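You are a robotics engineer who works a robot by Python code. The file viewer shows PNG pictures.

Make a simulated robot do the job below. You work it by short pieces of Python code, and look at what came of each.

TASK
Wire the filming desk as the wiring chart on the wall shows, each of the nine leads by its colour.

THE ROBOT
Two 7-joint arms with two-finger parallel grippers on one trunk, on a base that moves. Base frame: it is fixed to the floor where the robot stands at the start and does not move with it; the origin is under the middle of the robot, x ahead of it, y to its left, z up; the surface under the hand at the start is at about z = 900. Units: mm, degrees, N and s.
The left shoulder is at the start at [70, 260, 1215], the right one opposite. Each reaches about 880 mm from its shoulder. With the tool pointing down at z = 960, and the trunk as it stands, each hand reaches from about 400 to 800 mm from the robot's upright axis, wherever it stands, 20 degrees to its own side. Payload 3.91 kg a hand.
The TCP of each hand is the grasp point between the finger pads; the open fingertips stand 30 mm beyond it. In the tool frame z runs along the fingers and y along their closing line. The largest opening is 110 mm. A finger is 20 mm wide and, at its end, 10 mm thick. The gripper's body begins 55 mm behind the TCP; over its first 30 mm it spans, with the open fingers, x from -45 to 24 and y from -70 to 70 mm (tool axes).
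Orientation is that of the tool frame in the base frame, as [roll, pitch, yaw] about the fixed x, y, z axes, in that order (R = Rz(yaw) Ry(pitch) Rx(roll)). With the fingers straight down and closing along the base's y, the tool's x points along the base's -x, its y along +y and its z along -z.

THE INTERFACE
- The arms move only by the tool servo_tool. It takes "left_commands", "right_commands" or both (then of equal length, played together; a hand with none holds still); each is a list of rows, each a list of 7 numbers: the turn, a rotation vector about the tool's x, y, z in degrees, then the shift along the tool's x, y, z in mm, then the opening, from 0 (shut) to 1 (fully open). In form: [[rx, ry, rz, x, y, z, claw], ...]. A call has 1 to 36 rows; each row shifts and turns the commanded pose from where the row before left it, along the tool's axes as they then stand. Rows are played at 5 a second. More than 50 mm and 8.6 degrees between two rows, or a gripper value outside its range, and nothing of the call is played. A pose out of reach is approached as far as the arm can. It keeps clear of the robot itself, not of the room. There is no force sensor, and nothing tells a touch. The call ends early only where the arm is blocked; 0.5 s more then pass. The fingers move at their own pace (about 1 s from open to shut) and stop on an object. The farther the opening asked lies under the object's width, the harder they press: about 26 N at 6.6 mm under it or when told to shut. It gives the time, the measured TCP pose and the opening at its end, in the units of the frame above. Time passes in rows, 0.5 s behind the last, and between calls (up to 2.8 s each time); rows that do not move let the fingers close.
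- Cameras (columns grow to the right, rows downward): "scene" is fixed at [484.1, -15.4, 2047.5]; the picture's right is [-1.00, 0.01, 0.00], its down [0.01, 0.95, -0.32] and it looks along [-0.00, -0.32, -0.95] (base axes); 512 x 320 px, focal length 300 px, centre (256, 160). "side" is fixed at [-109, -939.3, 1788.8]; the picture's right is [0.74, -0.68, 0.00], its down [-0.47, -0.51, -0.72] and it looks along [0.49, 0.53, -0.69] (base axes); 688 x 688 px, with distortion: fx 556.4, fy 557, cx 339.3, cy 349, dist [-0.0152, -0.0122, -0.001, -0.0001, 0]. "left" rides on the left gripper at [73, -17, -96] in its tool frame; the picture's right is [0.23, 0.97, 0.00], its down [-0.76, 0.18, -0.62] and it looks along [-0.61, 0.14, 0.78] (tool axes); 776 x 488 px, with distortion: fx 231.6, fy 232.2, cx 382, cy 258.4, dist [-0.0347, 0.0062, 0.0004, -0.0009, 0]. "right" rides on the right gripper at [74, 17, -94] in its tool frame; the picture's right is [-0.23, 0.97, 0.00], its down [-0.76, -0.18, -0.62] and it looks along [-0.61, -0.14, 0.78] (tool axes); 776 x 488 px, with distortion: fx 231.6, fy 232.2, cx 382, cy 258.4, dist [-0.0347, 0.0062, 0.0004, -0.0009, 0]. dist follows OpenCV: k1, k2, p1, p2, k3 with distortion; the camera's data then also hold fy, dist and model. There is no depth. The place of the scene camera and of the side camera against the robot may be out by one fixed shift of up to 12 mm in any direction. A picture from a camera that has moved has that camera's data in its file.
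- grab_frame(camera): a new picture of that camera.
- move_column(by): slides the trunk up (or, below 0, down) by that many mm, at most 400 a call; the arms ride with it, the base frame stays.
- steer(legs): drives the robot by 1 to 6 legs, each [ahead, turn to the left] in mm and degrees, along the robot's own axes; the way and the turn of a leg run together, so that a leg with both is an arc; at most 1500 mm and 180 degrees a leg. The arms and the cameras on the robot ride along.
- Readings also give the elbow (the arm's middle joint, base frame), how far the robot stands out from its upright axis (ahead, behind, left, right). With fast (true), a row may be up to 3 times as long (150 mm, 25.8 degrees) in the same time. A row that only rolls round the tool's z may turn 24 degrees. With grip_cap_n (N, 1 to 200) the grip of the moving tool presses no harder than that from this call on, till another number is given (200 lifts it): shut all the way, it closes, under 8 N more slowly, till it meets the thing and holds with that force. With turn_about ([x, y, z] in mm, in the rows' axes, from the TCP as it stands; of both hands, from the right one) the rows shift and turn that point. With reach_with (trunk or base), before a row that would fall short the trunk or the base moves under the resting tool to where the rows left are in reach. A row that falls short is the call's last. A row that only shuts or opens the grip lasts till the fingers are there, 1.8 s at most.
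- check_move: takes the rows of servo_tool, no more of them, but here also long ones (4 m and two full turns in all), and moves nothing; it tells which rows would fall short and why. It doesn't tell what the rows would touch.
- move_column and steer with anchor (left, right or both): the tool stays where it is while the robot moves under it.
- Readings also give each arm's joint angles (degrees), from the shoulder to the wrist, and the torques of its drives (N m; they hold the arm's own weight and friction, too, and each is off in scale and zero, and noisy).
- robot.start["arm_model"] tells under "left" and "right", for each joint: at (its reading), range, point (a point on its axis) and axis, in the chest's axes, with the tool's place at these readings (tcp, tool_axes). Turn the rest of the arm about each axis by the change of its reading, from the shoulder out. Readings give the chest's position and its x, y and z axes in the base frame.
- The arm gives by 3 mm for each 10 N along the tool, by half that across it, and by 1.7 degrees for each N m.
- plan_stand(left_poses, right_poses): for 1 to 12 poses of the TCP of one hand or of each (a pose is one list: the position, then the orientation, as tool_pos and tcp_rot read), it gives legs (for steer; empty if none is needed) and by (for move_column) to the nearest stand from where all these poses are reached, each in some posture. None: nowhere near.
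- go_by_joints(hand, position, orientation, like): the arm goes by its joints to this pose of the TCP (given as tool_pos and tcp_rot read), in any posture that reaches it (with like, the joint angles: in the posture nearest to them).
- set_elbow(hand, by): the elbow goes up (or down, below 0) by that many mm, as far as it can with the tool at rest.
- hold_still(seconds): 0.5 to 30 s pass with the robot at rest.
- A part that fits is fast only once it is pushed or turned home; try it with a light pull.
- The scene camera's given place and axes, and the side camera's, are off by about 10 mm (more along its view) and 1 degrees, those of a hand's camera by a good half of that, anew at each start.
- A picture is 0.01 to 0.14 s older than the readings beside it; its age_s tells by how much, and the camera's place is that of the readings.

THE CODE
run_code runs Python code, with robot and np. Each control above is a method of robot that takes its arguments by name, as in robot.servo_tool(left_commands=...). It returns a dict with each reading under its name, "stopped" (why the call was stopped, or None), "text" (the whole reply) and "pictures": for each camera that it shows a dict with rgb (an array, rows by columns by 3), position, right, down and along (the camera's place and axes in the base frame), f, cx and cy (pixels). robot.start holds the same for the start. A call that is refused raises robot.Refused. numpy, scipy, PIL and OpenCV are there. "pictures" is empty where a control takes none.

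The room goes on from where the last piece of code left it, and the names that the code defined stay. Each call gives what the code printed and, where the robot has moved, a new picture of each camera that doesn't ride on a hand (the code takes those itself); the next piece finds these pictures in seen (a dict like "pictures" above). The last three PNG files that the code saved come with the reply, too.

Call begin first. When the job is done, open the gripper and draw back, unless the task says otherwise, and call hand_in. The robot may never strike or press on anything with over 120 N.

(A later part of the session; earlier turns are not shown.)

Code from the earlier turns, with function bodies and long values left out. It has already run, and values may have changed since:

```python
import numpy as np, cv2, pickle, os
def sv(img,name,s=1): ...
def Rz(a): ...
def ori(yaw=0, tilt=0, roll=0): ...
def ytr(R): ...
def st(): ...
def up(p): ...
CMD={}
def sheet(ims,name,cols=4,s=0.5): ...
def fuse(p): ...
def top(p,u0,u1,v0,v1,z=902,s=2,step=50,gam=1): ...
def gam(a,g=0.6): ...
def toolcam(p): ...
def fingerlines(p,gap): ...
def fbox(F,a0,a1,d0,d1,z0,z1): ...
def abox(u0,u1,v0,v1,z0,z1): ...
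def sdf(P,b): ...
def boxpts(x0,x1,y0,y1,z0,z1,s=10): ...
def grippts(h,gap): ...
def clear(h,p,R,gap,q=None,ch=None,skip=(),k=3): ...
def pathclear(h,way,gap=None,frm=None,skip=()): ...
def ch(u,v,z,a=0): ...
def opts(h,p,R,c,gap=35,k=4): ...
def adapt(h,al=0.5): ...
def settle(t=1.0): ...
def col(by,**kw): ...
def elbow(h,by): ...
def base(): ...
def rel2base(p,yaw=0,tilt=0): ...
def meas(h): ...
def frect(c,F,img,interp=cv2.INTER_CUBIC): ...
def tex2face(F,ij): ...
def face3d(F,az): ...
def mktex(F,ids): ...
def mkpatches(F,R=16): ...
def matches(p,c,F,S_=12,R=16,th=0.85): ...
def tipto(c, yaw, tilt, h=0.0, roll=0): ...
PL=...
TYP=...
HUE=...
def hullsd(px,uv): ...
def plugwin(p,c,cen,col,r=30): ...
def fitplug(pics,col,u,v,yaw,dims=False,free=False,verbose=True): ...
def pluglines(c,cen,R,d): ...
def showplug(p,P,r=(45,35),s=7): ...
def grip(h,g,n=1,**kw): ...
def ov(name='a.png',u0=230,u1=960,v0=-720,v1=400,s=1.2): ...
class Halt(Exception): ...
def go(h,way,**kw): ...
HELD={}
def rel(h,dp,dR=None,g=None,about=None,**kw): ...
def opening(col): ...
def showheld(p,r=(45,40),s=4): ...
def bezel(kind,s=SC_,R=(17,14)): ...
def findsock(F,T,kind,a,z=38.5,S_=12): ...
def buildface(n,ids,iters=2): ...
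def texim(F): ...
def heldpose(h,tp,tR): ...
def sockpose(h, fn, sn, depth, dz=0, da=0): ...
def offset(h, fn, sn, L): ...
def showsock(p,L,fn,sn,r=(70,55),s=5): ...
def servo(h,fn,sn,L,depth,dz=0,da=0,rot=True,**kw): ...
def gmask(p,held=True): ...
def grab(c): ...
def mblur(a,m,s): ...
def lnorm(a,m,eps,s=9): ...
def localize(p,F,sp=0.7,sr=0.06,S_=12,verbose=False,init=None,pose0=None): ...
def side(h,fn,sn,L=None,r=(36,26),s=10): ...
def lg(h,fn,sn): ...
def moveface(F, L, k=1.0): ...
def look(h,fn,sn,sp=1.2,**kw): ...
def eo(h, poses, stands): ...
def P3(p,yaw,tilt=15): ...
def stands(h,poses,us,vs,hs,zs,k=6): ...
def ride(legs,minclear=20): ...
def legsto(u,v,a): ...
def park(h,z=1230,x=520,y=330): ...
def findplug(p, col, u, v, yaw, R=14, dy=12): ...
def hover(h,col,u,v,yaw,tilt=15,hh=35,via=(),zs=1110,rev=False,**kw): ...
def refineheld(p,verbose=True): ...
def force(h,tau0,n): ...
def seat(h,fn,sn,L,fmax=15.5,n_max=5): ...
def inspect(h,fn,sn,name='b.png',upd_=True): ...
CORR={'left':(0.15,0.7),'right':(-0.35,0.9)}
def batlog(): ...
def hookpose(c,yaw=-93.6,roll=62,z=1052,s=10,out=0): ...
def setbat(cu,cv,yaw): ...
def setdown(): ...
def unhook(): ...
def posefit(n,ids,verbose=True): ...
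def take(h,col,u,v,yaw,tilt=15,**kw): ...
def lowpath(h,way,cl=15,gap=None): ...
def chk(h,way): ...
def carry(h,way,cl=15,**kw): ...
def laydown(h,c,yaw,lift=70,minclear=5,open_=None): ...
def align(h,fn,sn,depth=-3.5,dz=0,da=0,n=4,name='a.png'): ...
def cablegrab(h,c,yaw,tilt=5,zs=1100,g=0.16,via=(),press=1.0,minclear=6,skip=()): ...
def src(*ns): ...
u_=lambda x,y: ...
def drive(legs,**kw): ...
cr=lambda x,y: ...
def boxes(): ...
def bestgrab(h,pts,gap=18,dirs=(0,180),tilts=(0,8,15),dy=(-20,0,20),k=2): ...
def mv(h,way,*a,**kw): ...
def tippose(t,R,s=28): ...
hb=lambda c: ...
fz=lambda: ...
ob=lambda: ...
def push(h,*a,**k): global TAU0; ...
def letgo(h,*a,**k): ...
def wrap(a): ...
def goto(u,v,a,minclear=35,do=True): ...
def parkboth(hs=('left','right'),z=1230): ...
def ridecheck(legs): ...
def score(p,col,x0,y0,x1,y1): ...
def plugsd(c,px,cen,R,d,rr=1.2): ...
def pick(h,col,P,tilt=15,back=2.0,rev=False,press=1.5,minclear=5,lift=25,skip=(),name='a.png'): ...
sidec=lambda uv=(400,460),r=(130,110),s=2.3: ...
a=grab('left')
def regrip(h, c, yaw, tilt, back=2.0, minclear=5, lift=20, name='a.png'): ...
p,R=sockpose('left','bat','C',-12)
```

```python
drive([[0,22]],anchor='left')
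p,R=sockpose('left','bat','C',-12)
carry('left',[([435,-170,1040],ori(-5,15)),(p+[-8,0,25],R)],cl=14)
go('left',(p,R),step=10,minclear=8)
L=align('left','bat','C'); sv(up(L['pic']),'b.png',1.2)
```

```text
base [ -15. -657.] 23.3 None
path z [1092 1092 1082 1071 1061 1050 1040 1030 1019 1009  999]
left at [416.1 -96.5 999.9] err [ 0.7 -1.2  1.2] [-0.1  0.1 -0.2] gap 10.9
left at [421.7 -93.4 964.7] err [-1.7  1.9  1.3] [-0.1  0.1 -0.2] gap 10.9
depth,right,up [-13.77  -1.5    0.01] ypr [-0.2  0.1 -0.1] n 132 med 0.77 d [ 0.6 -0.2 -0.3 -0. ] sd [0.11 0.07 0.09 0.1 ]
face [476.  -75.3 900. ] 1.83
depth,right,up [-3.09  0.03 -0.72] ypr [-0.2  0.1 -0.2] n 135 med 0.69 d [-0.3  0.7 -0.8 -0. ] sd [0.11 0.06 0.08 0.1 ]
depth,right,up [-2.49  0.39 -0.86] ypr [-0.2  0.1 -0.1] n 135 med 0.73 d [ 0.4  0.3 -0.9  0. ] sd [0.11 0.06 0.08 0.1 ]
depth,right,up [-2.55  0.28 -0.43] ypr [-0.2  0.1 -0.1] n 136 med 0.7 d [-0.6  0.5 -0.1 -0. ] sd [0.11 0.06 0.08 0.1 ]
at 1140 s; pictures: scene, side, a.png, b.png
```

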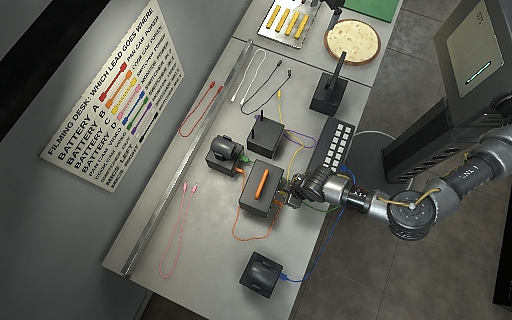

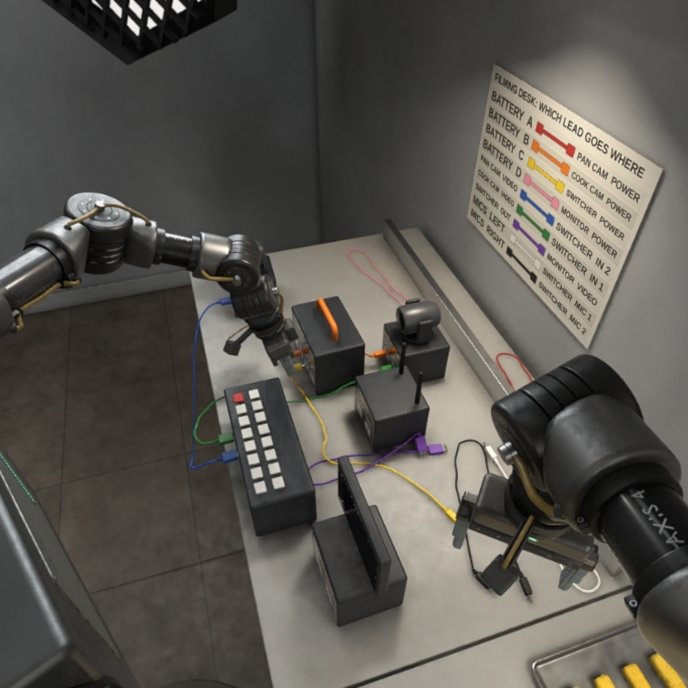

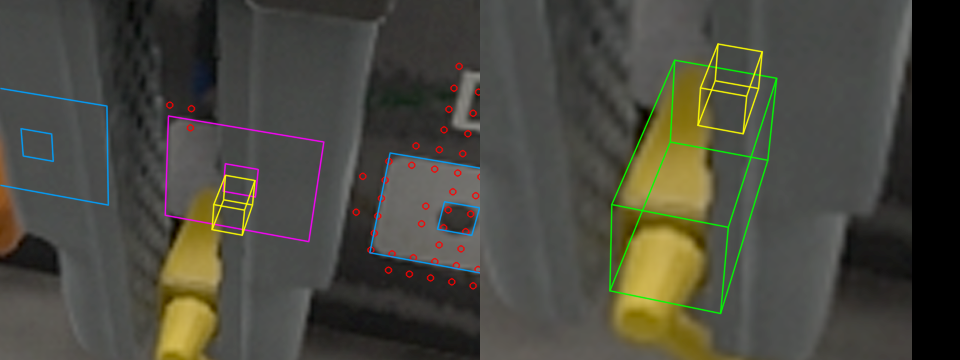

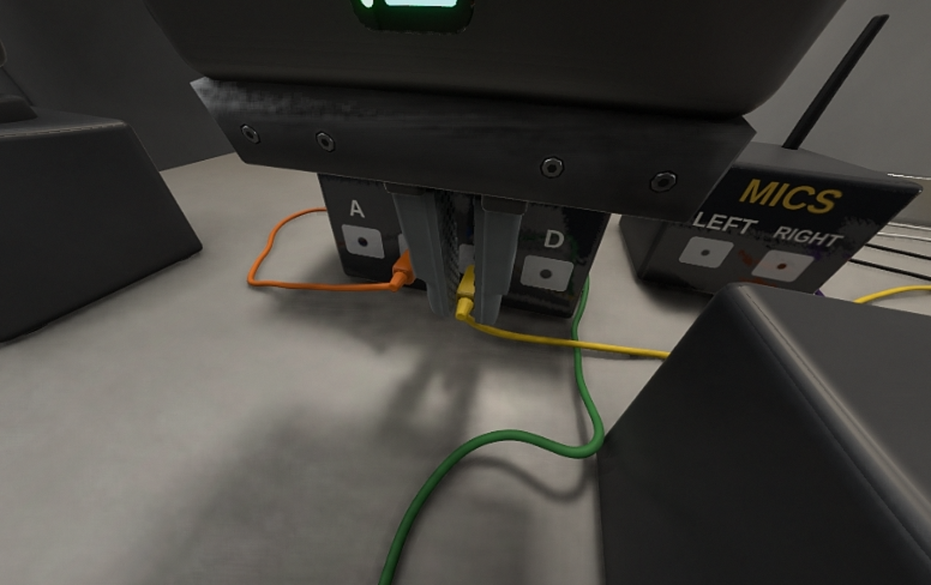

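```python
L=push('left','bat','C',L)
if L['why']=='home': letgo('left','bat','C',L,wide=0.3)
```

```text
2N -1.6(-0.1,0.7) | 1N -0.5(-0.1,0.2) | 1N -0.4(-0.2,0.3) | 3N 0.7(-0.1,0.3) | 4N 2.1(-0.1,0.3) | 6N 2.2(-0.1,0.4) | 8N 3.6(-0.1,0.3) | 8N 6.9(-0.1,0.2) | 9N 7.9(-0.1,0.1) | 11N 8.2(-0.1,0.1) | 12N 8.2(-0.1,0.1)
END home ypr [0.3 0.2 0. ] n 132
pull F -4.2 depth,right,up [ 8.15 -0.09  0.18] ypr [ 0.4 -0.6  0.3] n 133 med 0.83 d [-0.5  0.3 -0.5  0. ] sd [0.11 0.06 0.08 0.1 ]
loc n 194 med 0.68 d [-0.28  0.29 -0.26] [0.02 0.03 0.   0.06] sd [0.1  0.06 0.07 0.07]
face [476.2 -75.6 900. ] 1.89
at 1151 s; pictures: scene, side, a.png, b.png
```

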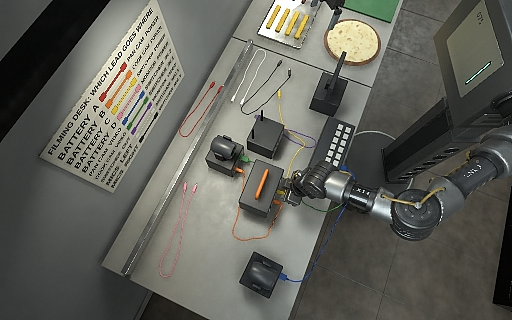

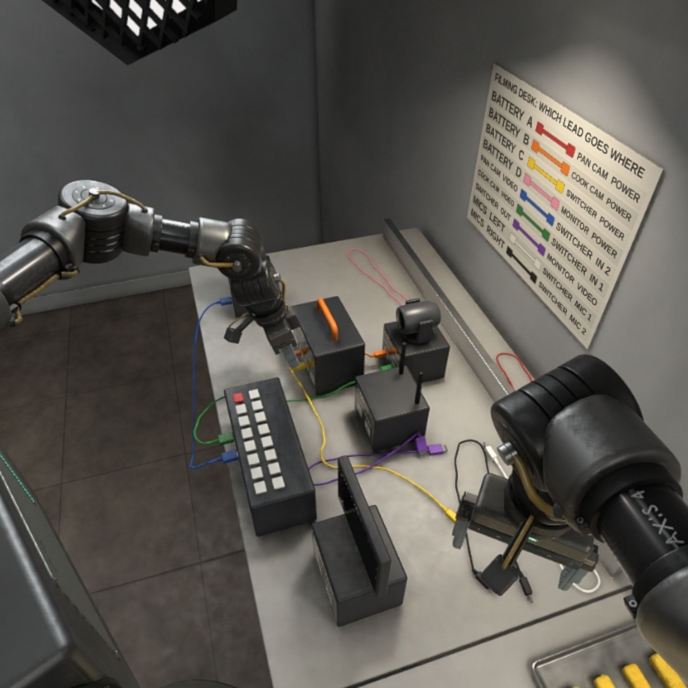

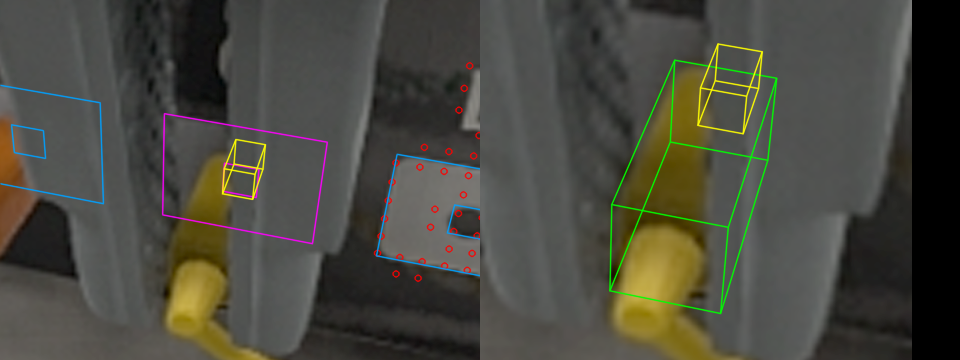

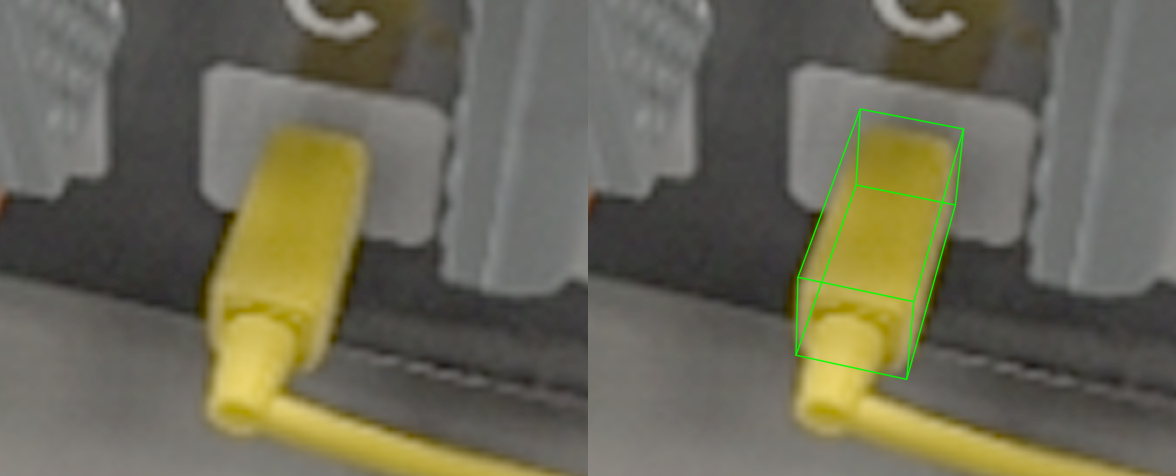

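```python
go('left',[([415,-110,1080],ori(0,12)),([460,-250,1180],ori(-10,5))],step=30,minclear=6)
drive([[0,-20]],anchor='left')
go('left',[([540,-370,1120],ori(-10,-3),1.0)],step=30); a=grab('left')
sv(top(a,380,760,-620,-180,s=2.3),'a.png'); st()
```

```text
left at [ 458.4 -252.1 1180.3] err [-1.6 -2.1  0.3] [ 0.1 -0.   0. ] gap 32.8
base [ -17. -659.] 2.9 None
left at [ 539.8 -371.8 1118.5] err [-0.2 -1.8 -1.5] [ 0.1  0.2 -0.1] gap 110.0
left [ 539.8 -371.8 1118.5] ytr [-10.1  -3.2   0.1] gap 110.0 q [106.5, 26.5, -117.9, 88.0, -72.5, 17.7, 136.8] elb [ 375. -232. 1450.]
right [ 509.3 -899.4 1205.6] ytr [27.6  4.7  0.3] gap 110.0 q [119.6, 37.9, -114.6, 111.2, -72.7, 16.1, 137.1] elb [  359. -1109.  1510.]
base [ -17. -659.] 2.9 chest z 1366.0 t 1160.8 None
at 1161 s; pictures: scene, side, a.png
```

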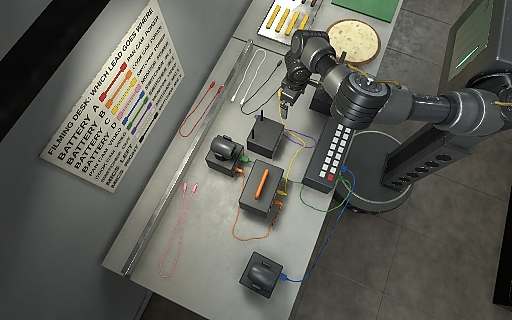

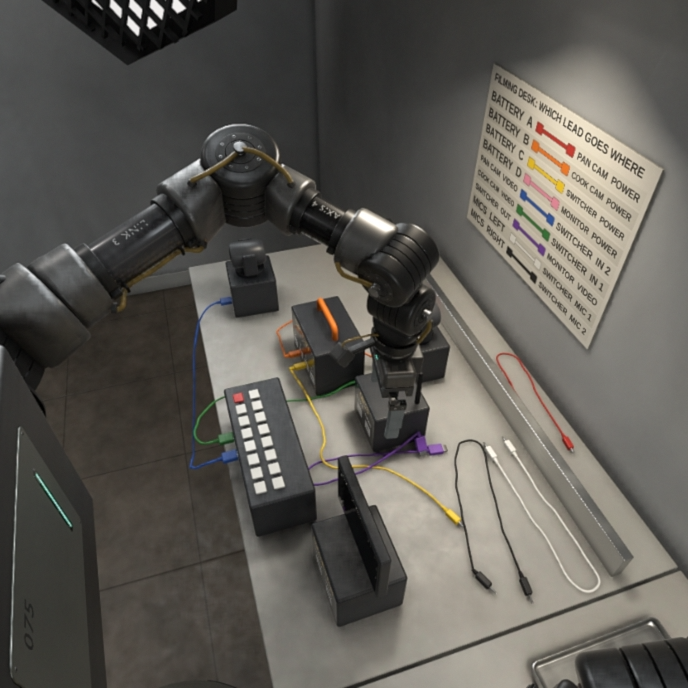

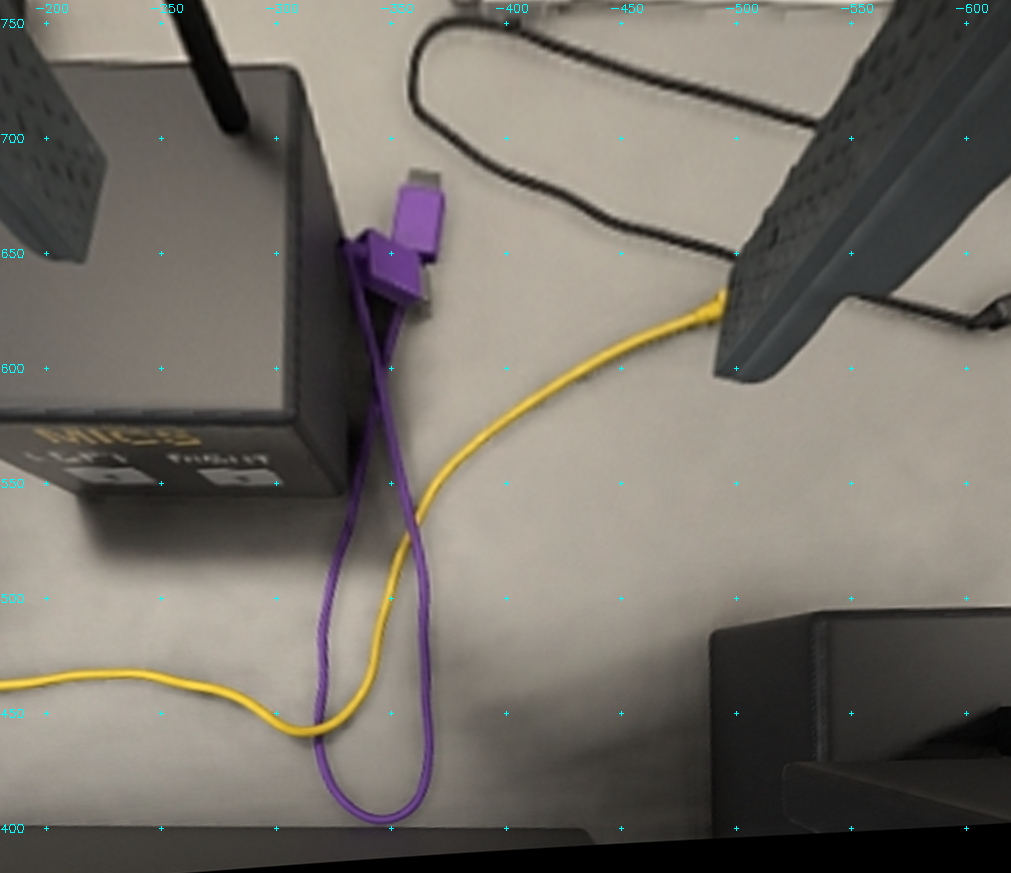

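```python
bestgrab('left',[(420,-365),(435,-367),(445,-366),(455,-365),(470,-365),(490,-365)],dirs=(0,-180),tilts=(-12,-6,0,6,12),k=3)
```

```text
[ 435. -367.] -2 [((23, 'screen', 'body'), -2, -12), ((12, 'keys', 'camera'), -2, -6), ((5, 'sw', 'body'), 18, -12)]
[ 445. -366.] 6 [((24, 'screen', 'body'), 6, -12), ((19, 'sw', 'body'), -14, -12), ((17, 'sw', 'camera'), 6, -6)]
[ 455. -365.] 2 [((22, 'mic', 'bump'), 2, -12), ((21, 'mic', 'bump'), -18, -12), ((20, 'sw', 'body'), 22, -12)]
[ 470. -365.] 0 [((21, 'sw', 'camera'), 20, -6), ((17, 'mic', 'bump'), 0, -6), ((15, 'mic', 'body'), -20, -6)]
at 1161 s; pictures: none, as the robot has not moved
```

```python
ims=cablegrab('left',(435,-366.5),-5,tilt=-11,zs=1110,g=0.18)
ims=[]
for p,R in (([450,-366,1000],ori(-5,-8)),([470,-370,1100],ori(-15,-3)),([500,-380,1200],ori(-20,0)),([520,-400,1290],ori(-25,0))):
    go('left',[(p,R)],step=10,minclear=7,al=0,quiet=True); settle(.7); ims.append(sidec((390,440),(130,120),2.2))
sheet(ims,'a.png',2,1)
```

```text
left at [ 441.2 -365.7  955.4] err [ 1.2  1.3 -1. ] [ 0.1  0.1 -0.1] gap 20.0
gap 3.0
at 1178 s; pictures: scene, side, a.png
```

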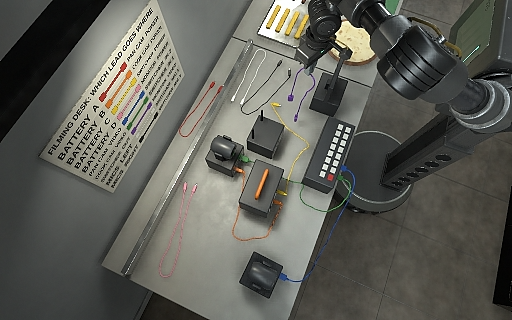

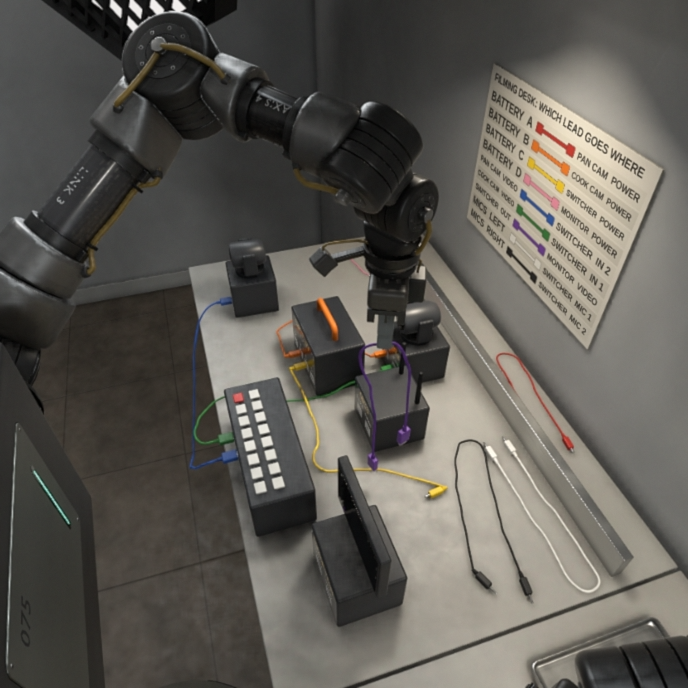

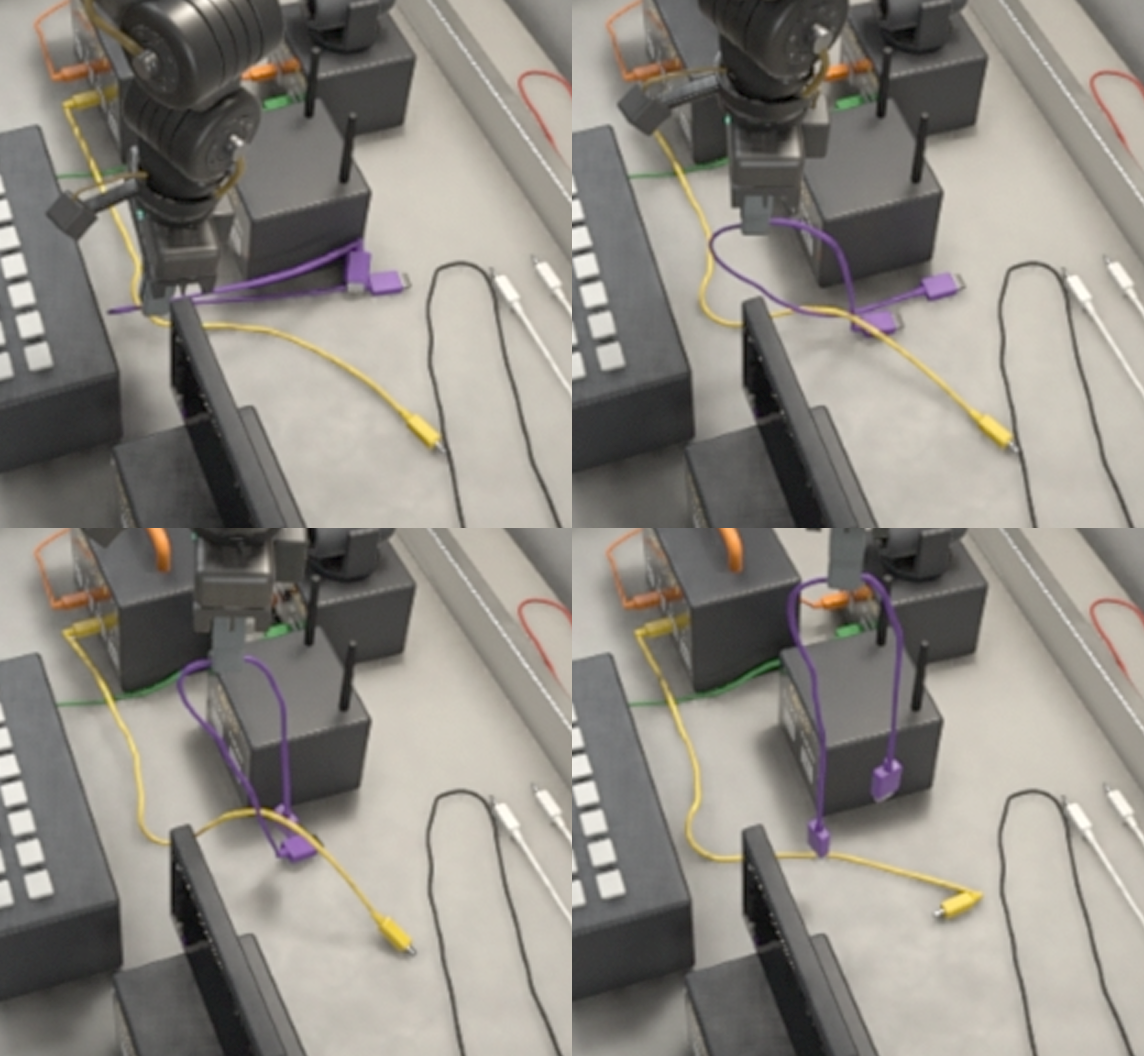

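```python
W=[([545,-430,1295],ori(-100,0)),([565,-500,1295],ori(-180,-5)),([568,-645,1290],ori(-180,-5))]
go('left',W,step=12,astep=5,al=0); settle(2); a=grab('left'); ims=[sidec((440,520),(130,120),2.2)]
sv(up(a),'b.png',1.2); sheet(ims,'a.png',1,1.3)
```

```text
left at [ 568.8 -645.1 1289.5] err [ 0.8 -0.1 -0.5] [-0.4 -0.2  0.2] gap 2.6
at 1192 s; pictures: scene, side, b.png, a.png
```

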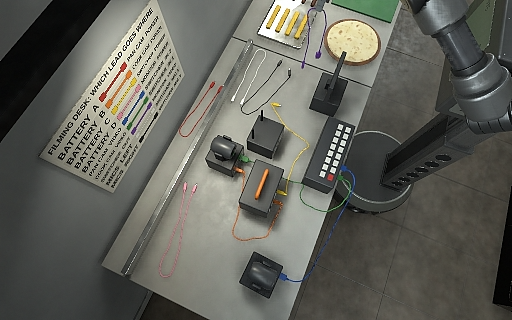

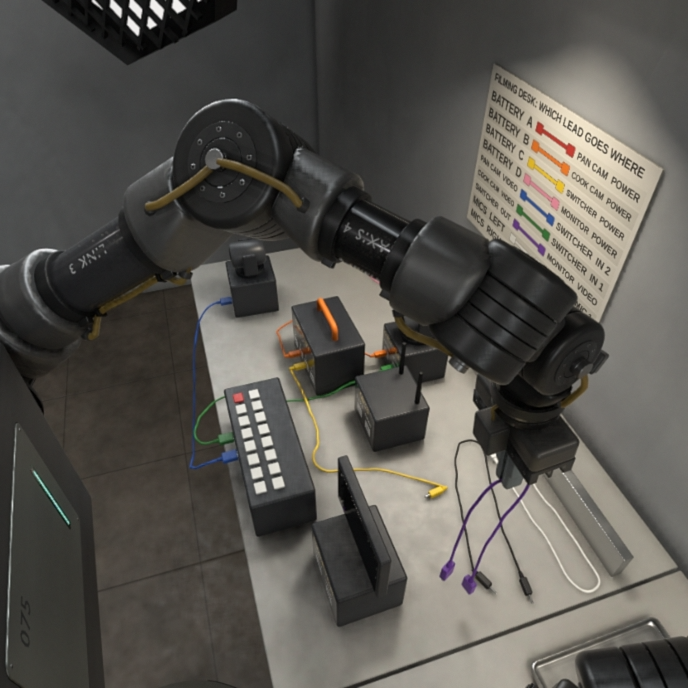

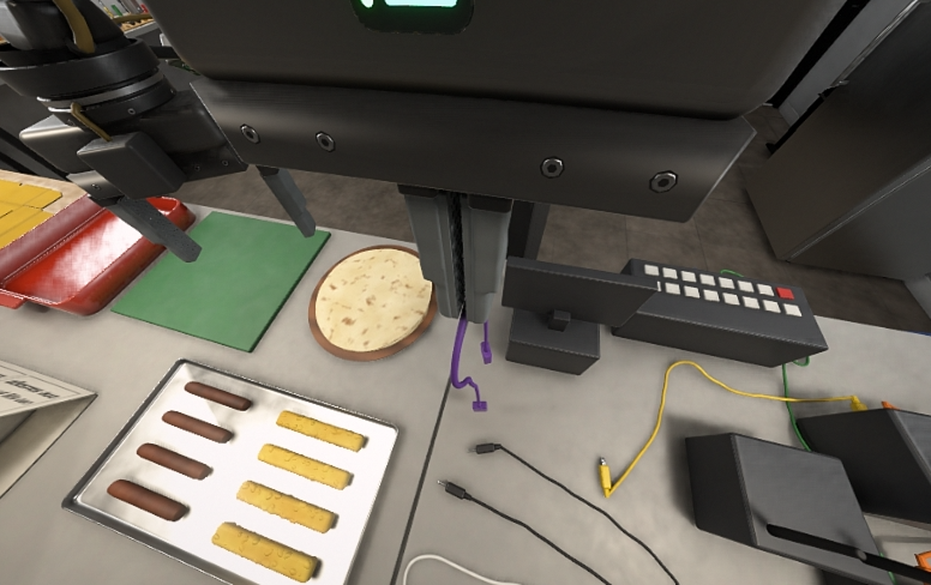

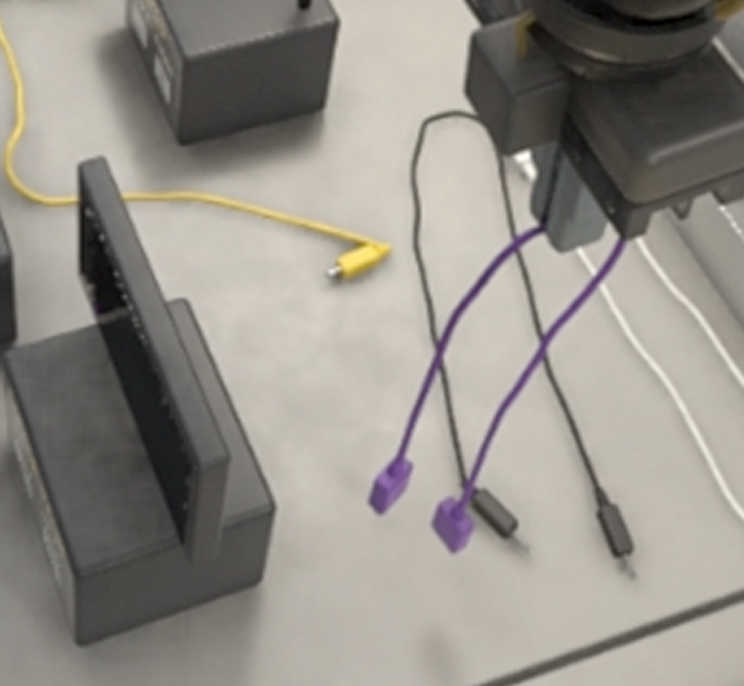

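```python
st()
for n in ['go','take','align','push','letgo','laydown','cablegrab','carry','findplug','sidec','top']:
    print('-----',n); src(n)
```

```text
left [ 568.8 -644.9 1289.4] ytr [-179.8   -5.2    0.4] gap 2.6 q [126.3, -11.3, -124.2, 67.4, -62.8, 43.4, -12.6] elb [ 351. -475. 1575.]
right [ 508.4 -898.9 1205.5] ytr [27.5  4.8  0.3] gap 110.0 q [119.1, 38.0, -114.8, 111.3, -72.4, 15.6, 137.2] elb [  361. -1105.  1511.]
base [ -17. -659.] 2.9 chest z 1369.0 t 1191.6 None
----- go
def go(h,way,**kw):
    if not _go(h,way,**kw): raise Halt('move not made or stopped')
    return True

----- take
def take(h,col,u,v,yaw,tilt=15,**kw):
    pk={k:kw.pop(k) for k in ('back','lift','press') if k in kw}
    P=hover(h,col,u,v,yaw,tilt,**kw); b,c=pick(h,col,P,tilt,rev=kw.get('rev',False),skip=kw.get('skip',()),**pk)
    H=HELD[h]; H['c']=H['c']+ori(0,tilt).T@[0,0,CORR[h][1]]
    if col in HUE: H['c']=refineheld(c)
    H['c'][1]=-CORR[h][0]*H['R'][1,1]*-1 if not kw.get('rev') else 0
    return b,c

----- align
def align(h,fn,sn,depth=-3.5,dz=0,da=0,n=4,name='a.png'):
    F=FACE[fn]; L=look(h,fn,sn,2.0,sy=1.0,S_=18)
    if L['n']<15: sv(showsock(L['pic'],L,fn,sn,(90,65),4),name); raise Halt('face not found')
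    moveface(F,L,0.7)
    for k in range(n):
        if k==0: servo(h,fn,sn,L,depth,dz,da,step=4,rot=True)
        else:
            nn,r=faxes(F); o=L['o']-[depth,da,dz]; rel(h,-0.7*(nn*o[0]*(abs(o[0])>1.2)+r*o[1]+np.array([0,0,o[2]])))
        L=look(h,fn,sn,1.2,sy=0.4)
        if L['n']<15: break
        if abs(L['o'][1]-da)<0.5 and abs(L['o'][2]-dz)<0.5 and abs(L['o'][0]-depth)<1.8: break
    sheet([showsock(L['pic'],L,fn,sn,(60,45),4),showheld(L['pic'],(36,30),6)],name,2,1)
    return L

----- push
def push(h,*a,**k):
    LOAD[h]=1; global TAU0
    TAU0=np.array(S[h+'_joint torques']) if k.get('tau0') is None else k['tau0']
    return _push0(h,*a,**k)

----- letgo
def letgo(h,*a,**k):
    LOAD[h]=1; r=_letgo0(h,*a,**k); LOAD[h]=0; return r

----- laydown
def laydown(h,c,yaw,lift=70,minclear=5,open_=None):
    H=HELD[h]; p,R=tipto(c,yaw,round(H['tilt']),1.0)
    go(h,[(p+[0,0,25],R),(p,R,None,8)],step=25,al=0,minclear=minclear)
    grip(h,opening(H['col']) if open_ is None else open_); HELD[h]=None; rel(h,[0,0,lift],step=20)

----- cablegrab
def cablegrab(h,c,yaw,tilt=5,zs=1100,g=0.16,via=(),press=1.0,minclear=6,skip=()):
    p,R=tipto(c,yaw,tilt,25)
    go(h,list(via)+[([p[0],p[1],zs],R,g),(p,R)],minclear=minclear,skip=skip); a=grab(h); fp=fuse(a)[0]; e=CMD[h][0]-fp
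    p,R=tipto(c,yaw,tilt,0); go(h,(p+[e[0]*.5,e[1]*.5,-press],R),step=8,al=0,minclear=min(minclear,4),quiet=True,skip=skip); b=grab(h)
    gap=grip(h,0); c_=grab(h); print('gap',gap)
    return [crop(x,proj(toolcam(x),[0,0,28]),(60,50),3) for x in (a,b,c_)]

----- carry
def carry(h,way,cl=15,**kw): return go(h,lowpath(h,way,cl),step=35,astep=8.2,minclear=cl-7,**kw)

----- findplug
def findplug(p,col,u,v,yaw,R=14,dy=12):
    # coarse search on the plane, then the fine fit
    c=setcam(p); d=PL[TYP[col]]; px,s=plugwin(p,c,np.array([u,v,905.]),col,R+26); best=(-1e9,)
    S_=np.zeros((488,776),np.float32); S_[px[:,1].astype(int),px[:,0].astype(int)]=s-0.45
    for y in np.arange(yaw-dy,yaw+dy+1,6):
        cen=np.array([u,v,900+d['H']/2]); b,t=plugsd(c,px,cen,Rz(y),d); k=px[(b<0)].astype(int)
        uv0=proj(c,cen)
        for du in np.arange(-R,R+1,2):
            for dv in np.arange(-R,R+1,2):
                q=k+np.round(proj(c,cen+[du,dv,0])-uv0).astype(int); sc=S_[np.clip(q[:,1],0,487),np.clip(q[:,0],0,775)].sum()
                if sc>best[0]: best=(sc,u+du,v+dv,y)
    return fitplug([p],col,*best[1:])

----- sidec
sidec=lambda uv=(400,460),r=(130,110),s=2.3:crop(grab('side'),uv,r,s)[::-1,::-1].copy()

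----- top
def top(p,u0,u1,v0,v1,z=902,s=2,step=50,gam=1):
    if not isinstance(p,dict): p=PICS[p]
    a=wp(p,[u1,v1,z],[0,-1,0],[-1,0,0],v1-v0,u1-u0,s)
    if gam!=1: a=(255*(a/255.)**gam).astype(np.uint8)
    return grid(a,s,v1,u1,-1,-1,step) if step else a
at 1192 s; pictures: none, as the robot has not moved
```

```python
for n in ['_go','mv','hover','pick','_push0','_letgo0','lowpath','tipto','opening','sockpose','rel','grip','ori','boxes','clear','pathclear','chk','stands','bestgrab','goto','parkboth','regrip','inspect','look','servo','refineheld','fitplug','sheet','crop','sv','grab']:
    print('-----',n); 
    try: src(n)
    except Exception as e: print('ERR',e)
a=grab('scene'); b=grab('side')
sv(top(a,250,960,-720,400,s=1),'a.png',1); sv(b['rgb'] if isinstance(b,dict) else b,'b.png',1.5)
```

```text
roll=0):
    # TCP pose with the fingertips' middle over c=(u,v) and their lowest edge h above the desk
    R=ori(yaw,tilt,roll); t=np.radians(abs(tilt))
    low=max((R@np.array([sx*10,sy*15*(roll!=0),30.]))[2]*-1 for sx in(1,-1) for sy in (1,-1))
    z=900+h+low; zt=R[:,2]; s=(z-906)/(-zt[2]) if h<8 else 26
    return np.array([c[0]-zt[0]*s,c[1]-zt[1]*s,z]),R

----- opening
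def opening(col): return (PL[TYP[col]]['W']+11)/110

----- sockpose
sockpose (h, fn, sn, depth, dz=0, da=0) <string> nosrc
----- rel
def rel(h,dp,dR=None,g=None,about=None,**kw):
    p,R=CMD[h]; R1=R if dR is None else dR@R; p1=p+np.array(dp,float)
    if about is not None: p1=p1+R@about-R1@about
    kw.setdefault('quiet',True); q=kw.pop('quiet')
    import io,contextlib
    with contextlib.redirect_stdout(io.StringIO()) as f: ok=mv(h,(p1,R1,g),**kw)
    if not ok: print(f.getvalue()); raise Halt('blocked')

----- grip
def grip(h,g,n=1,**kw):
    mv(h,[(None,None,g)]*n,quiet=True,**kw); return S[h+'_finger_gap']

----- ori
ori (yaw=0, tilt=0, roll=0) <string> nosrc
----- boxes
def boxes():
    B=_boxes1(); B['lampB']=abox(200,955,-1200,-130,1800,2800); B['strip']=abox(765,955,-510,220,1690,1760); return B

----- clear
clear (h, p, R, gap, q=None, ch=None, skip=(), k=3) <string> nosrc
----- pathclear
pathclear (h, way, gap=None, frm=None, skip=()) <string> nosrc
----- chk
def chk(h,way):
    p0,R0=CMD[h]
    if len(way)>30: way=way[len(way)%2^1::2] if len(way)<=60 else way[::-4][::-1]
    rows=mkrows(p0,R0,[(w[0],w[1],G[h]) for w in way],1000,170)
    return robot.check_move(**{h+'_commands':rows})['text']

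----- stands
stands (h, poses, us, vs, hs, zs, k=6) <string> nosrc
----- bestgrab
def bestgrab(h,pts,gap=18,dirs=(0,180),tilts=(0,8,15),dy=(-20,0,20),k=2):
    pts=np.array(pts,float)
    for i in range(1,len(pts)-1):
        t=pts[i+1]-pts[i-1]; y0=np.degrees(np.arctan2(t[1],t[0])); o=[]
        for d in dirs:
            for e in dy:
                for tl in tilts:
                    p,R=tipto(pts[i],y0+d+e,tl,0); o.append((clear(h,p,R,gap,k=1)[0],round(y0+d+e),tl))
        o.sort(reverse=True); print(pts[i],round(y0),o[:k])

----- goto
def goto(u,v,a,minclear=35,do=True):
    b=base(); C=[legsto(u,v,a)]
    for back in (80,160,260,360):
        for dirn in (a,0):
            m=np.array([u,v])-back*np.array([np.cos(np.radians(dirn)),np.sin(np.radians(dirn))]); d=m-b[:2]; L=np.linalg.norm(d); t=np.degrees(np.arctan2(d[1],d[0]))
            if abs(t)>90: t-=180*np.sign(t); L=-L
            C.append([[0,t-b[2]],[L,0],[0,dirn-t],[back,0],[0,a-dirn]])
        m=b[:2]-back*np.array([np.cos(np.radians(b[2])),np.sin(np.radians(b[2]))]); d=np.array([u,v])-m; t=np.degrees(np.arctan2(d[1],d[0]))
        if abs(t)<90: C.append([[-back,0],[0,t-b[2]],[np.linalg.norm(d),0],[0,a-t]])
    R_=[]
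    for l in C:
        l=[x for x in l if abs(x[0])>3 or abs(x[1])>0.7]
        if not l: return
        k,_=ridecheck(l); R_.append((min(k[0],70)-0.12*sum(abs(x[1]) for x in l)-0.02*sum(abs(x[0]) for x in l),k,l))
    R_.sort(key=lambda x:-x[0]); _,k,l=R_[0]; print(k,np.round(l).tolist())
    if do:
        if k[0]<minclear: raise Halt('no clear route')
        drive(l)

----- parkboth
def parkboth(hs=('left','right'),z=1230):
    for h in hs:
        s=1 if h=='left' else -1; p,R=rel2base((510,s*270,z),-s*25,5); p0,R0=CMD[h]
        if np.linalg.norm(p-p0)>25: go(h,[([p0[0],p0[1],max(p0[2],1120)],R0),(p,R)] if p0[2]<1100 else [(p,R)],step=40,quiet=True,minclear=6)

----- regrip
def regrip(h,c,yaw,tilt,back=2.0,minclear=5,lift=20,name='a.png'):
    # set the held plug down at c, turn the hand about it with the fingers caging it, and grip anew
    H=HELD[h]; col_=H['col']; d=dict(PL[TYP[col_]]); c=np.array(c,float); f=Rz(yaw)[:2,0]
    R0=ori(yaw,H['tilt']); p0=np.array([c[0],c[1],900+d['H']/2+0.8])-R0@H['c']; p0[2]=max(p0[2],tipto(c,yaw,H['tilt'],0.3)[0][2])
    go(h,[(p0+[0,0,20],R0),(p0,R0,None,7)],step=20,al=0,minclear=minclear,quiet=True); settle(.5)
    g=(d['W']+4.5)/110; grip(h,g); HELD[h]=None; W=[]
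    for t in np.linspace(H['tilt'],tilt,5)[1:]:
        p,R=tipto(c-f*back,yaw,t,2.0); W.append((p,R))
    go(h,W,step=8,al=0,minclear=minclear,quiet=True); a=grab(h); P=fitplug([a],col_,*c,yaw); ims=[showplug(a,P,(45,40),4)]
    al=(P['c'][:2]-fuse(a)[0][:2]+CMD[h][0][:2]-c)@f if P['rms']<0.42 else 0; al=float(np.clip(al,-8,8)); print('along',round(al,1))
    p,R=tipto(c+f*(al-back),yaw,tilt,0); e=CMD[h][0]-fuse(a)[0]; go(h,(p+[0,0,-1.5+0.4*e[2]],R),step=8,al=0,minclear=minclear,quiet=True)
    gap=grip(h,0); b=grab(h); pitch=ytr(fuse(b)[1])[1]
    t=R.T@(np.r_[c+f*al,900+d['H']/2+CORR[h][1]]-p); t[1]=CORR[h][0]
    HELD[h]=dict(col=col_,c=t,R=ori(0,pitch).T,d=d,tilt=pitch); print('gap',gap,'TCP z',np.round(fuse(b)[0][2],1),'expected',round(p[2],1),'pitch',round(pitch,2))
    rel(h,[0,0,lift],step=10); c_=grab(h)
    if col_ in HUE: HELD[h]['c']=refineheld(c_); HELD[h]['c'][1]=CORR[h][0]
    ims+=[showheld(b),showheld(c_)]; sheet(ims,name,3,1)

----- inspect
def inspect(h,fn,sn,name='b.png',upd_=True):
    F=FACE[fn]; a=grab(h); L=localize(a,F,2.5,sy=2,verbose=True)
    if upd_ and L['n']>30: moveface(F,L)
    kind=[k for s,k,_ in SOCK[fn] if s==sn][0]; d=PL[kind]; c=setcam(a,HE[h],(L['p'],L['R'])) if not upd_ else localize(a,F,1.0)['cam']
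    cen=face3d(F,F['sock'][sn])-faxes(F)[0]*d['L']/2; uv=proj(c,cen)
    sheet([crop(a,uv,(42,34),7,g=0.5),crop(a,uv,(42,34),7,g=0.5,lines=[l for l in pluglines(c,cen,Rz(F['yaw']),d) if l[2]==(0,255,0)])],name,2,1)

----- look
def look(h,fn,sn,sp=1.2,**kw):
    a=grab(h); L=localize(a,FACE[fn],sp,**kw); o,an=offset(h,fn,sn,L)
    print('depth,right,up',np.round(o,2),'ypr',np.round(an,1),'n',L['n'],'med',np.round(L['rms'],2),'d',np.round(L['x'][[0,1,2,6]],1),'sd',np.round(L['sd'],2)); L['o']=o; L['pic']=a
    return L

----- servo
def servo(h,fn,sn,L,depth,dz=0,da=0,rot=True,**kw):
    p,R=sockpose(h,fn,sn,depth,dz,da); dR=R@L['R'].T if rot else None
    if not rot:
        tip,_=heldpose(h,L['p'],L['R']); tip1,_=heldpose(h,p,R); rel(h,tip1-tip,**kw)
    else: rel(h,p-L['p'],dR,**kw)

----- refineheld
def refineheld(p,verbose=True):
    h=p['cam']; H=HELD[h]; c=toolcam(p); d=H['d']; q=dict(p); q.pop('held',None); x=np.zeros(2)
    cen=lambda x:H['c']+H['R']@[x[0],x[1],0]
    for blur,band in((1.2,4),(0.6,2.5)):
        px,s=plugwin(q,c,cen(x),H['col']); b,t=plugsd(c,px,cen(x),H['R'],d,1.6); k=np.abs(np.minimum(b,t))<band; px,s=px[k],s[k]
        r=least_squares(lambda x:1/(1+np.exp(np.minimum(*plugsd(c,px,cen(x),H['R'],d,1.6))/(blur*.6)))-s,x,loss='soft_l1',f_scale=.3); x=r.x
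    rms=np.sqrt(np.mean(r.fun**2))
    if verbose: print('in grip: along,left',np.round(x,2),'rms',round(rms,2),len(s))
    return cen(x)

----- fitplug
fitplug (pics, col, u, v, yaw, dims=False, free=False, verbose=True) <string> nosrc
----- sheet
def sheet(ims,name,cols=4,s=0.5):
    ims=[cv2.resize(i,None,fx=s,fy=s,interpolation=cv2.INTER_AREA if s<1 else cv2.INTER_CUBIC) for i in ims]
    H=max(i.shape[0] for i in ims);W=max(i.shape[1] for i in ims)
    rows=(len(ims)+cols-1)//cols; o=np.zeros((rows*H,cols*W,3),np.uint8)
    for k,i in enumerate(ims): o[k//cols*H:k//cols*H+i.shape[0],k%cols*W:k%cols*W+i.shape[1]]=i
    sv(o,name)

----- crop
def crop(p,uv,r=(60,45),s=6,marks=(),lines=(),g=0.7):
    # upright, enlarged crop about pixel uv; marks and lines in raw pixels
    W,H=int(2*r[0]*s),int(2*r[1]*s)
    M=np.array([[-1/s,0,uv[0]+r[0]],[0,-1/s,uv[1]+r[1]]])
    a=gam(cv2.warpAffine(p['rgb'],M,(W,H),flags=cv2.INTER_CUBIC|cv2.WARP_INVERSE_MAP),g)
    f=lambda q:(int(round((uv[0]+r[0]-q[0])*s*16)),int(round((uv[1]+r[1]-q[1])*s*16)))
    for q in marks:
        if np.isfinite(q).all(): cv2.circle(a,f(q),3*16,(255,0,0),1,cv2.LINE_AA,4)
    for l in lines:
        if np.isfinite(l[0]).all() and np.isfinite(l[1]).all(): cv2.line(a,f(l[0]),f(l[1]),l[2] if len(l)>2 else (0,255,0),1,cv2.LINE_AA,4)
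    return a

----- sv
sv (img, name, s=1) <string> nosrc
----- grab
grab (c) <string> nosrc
at 1192 s; pictures: a.png, b.png
```

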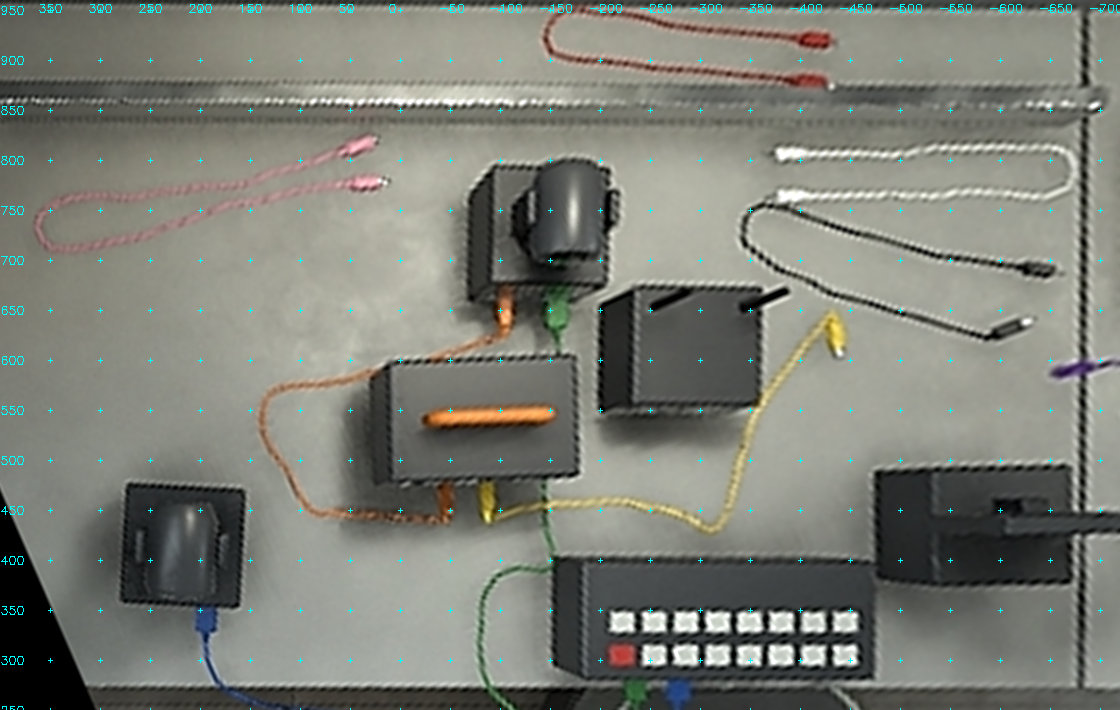

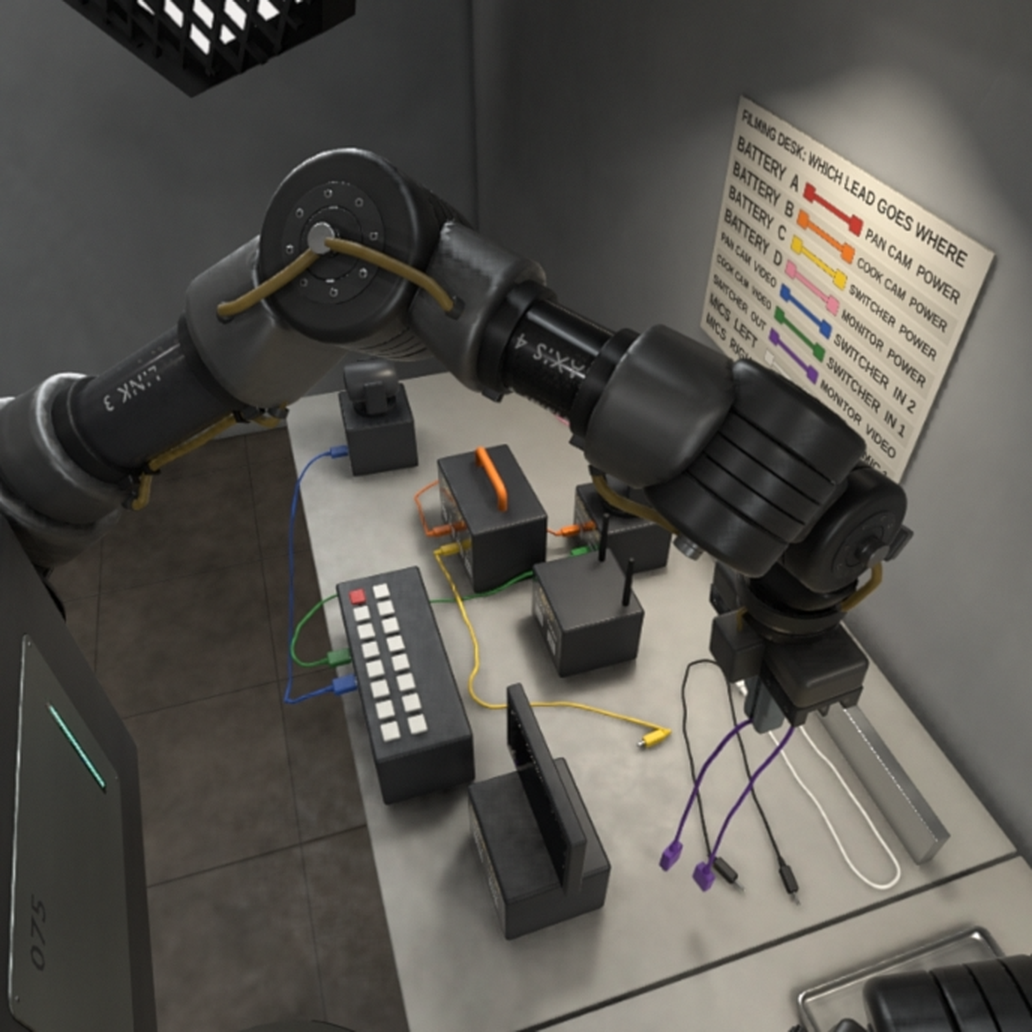

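```python
h='left'; R=CMD[h][1]; ims=[]
go(h,([566,-662,1240],R),step=15); ims.append(sidec((480,540),(100,90),2.5))
go(h,([566,-645,1222],R),step=8,al=0); ims.append(sidec((480,540),(100,90),2.5))
go(h,([570,-615,1195],R),step=8,al=0); ims.append(sidec((480,540),(100,90),2.5))
sheet(ims,'a.png',3,1)
a=grab('scene'); sv(top(a,450,760,-760,-350,s=2),'b.png',1)
```

```text
left at [ 567.4 -661.6 1239. ] err [ 1.4  0.4 -1. ] [-0.4 -0.2  0.2] gap 2.6
left at [ 567.5 -643.9 1220.7] err [ 1.5  1.1 -1.3] [0.3 0.  0.2] gap 2.6
left at [ 570.3 -614.9 1194.6] err [ 0.3  0.1 -0.4] [0.4 0.  0.2] gap 2.6
at 1197 s; pictures: scene, side, a.png, b.png
```

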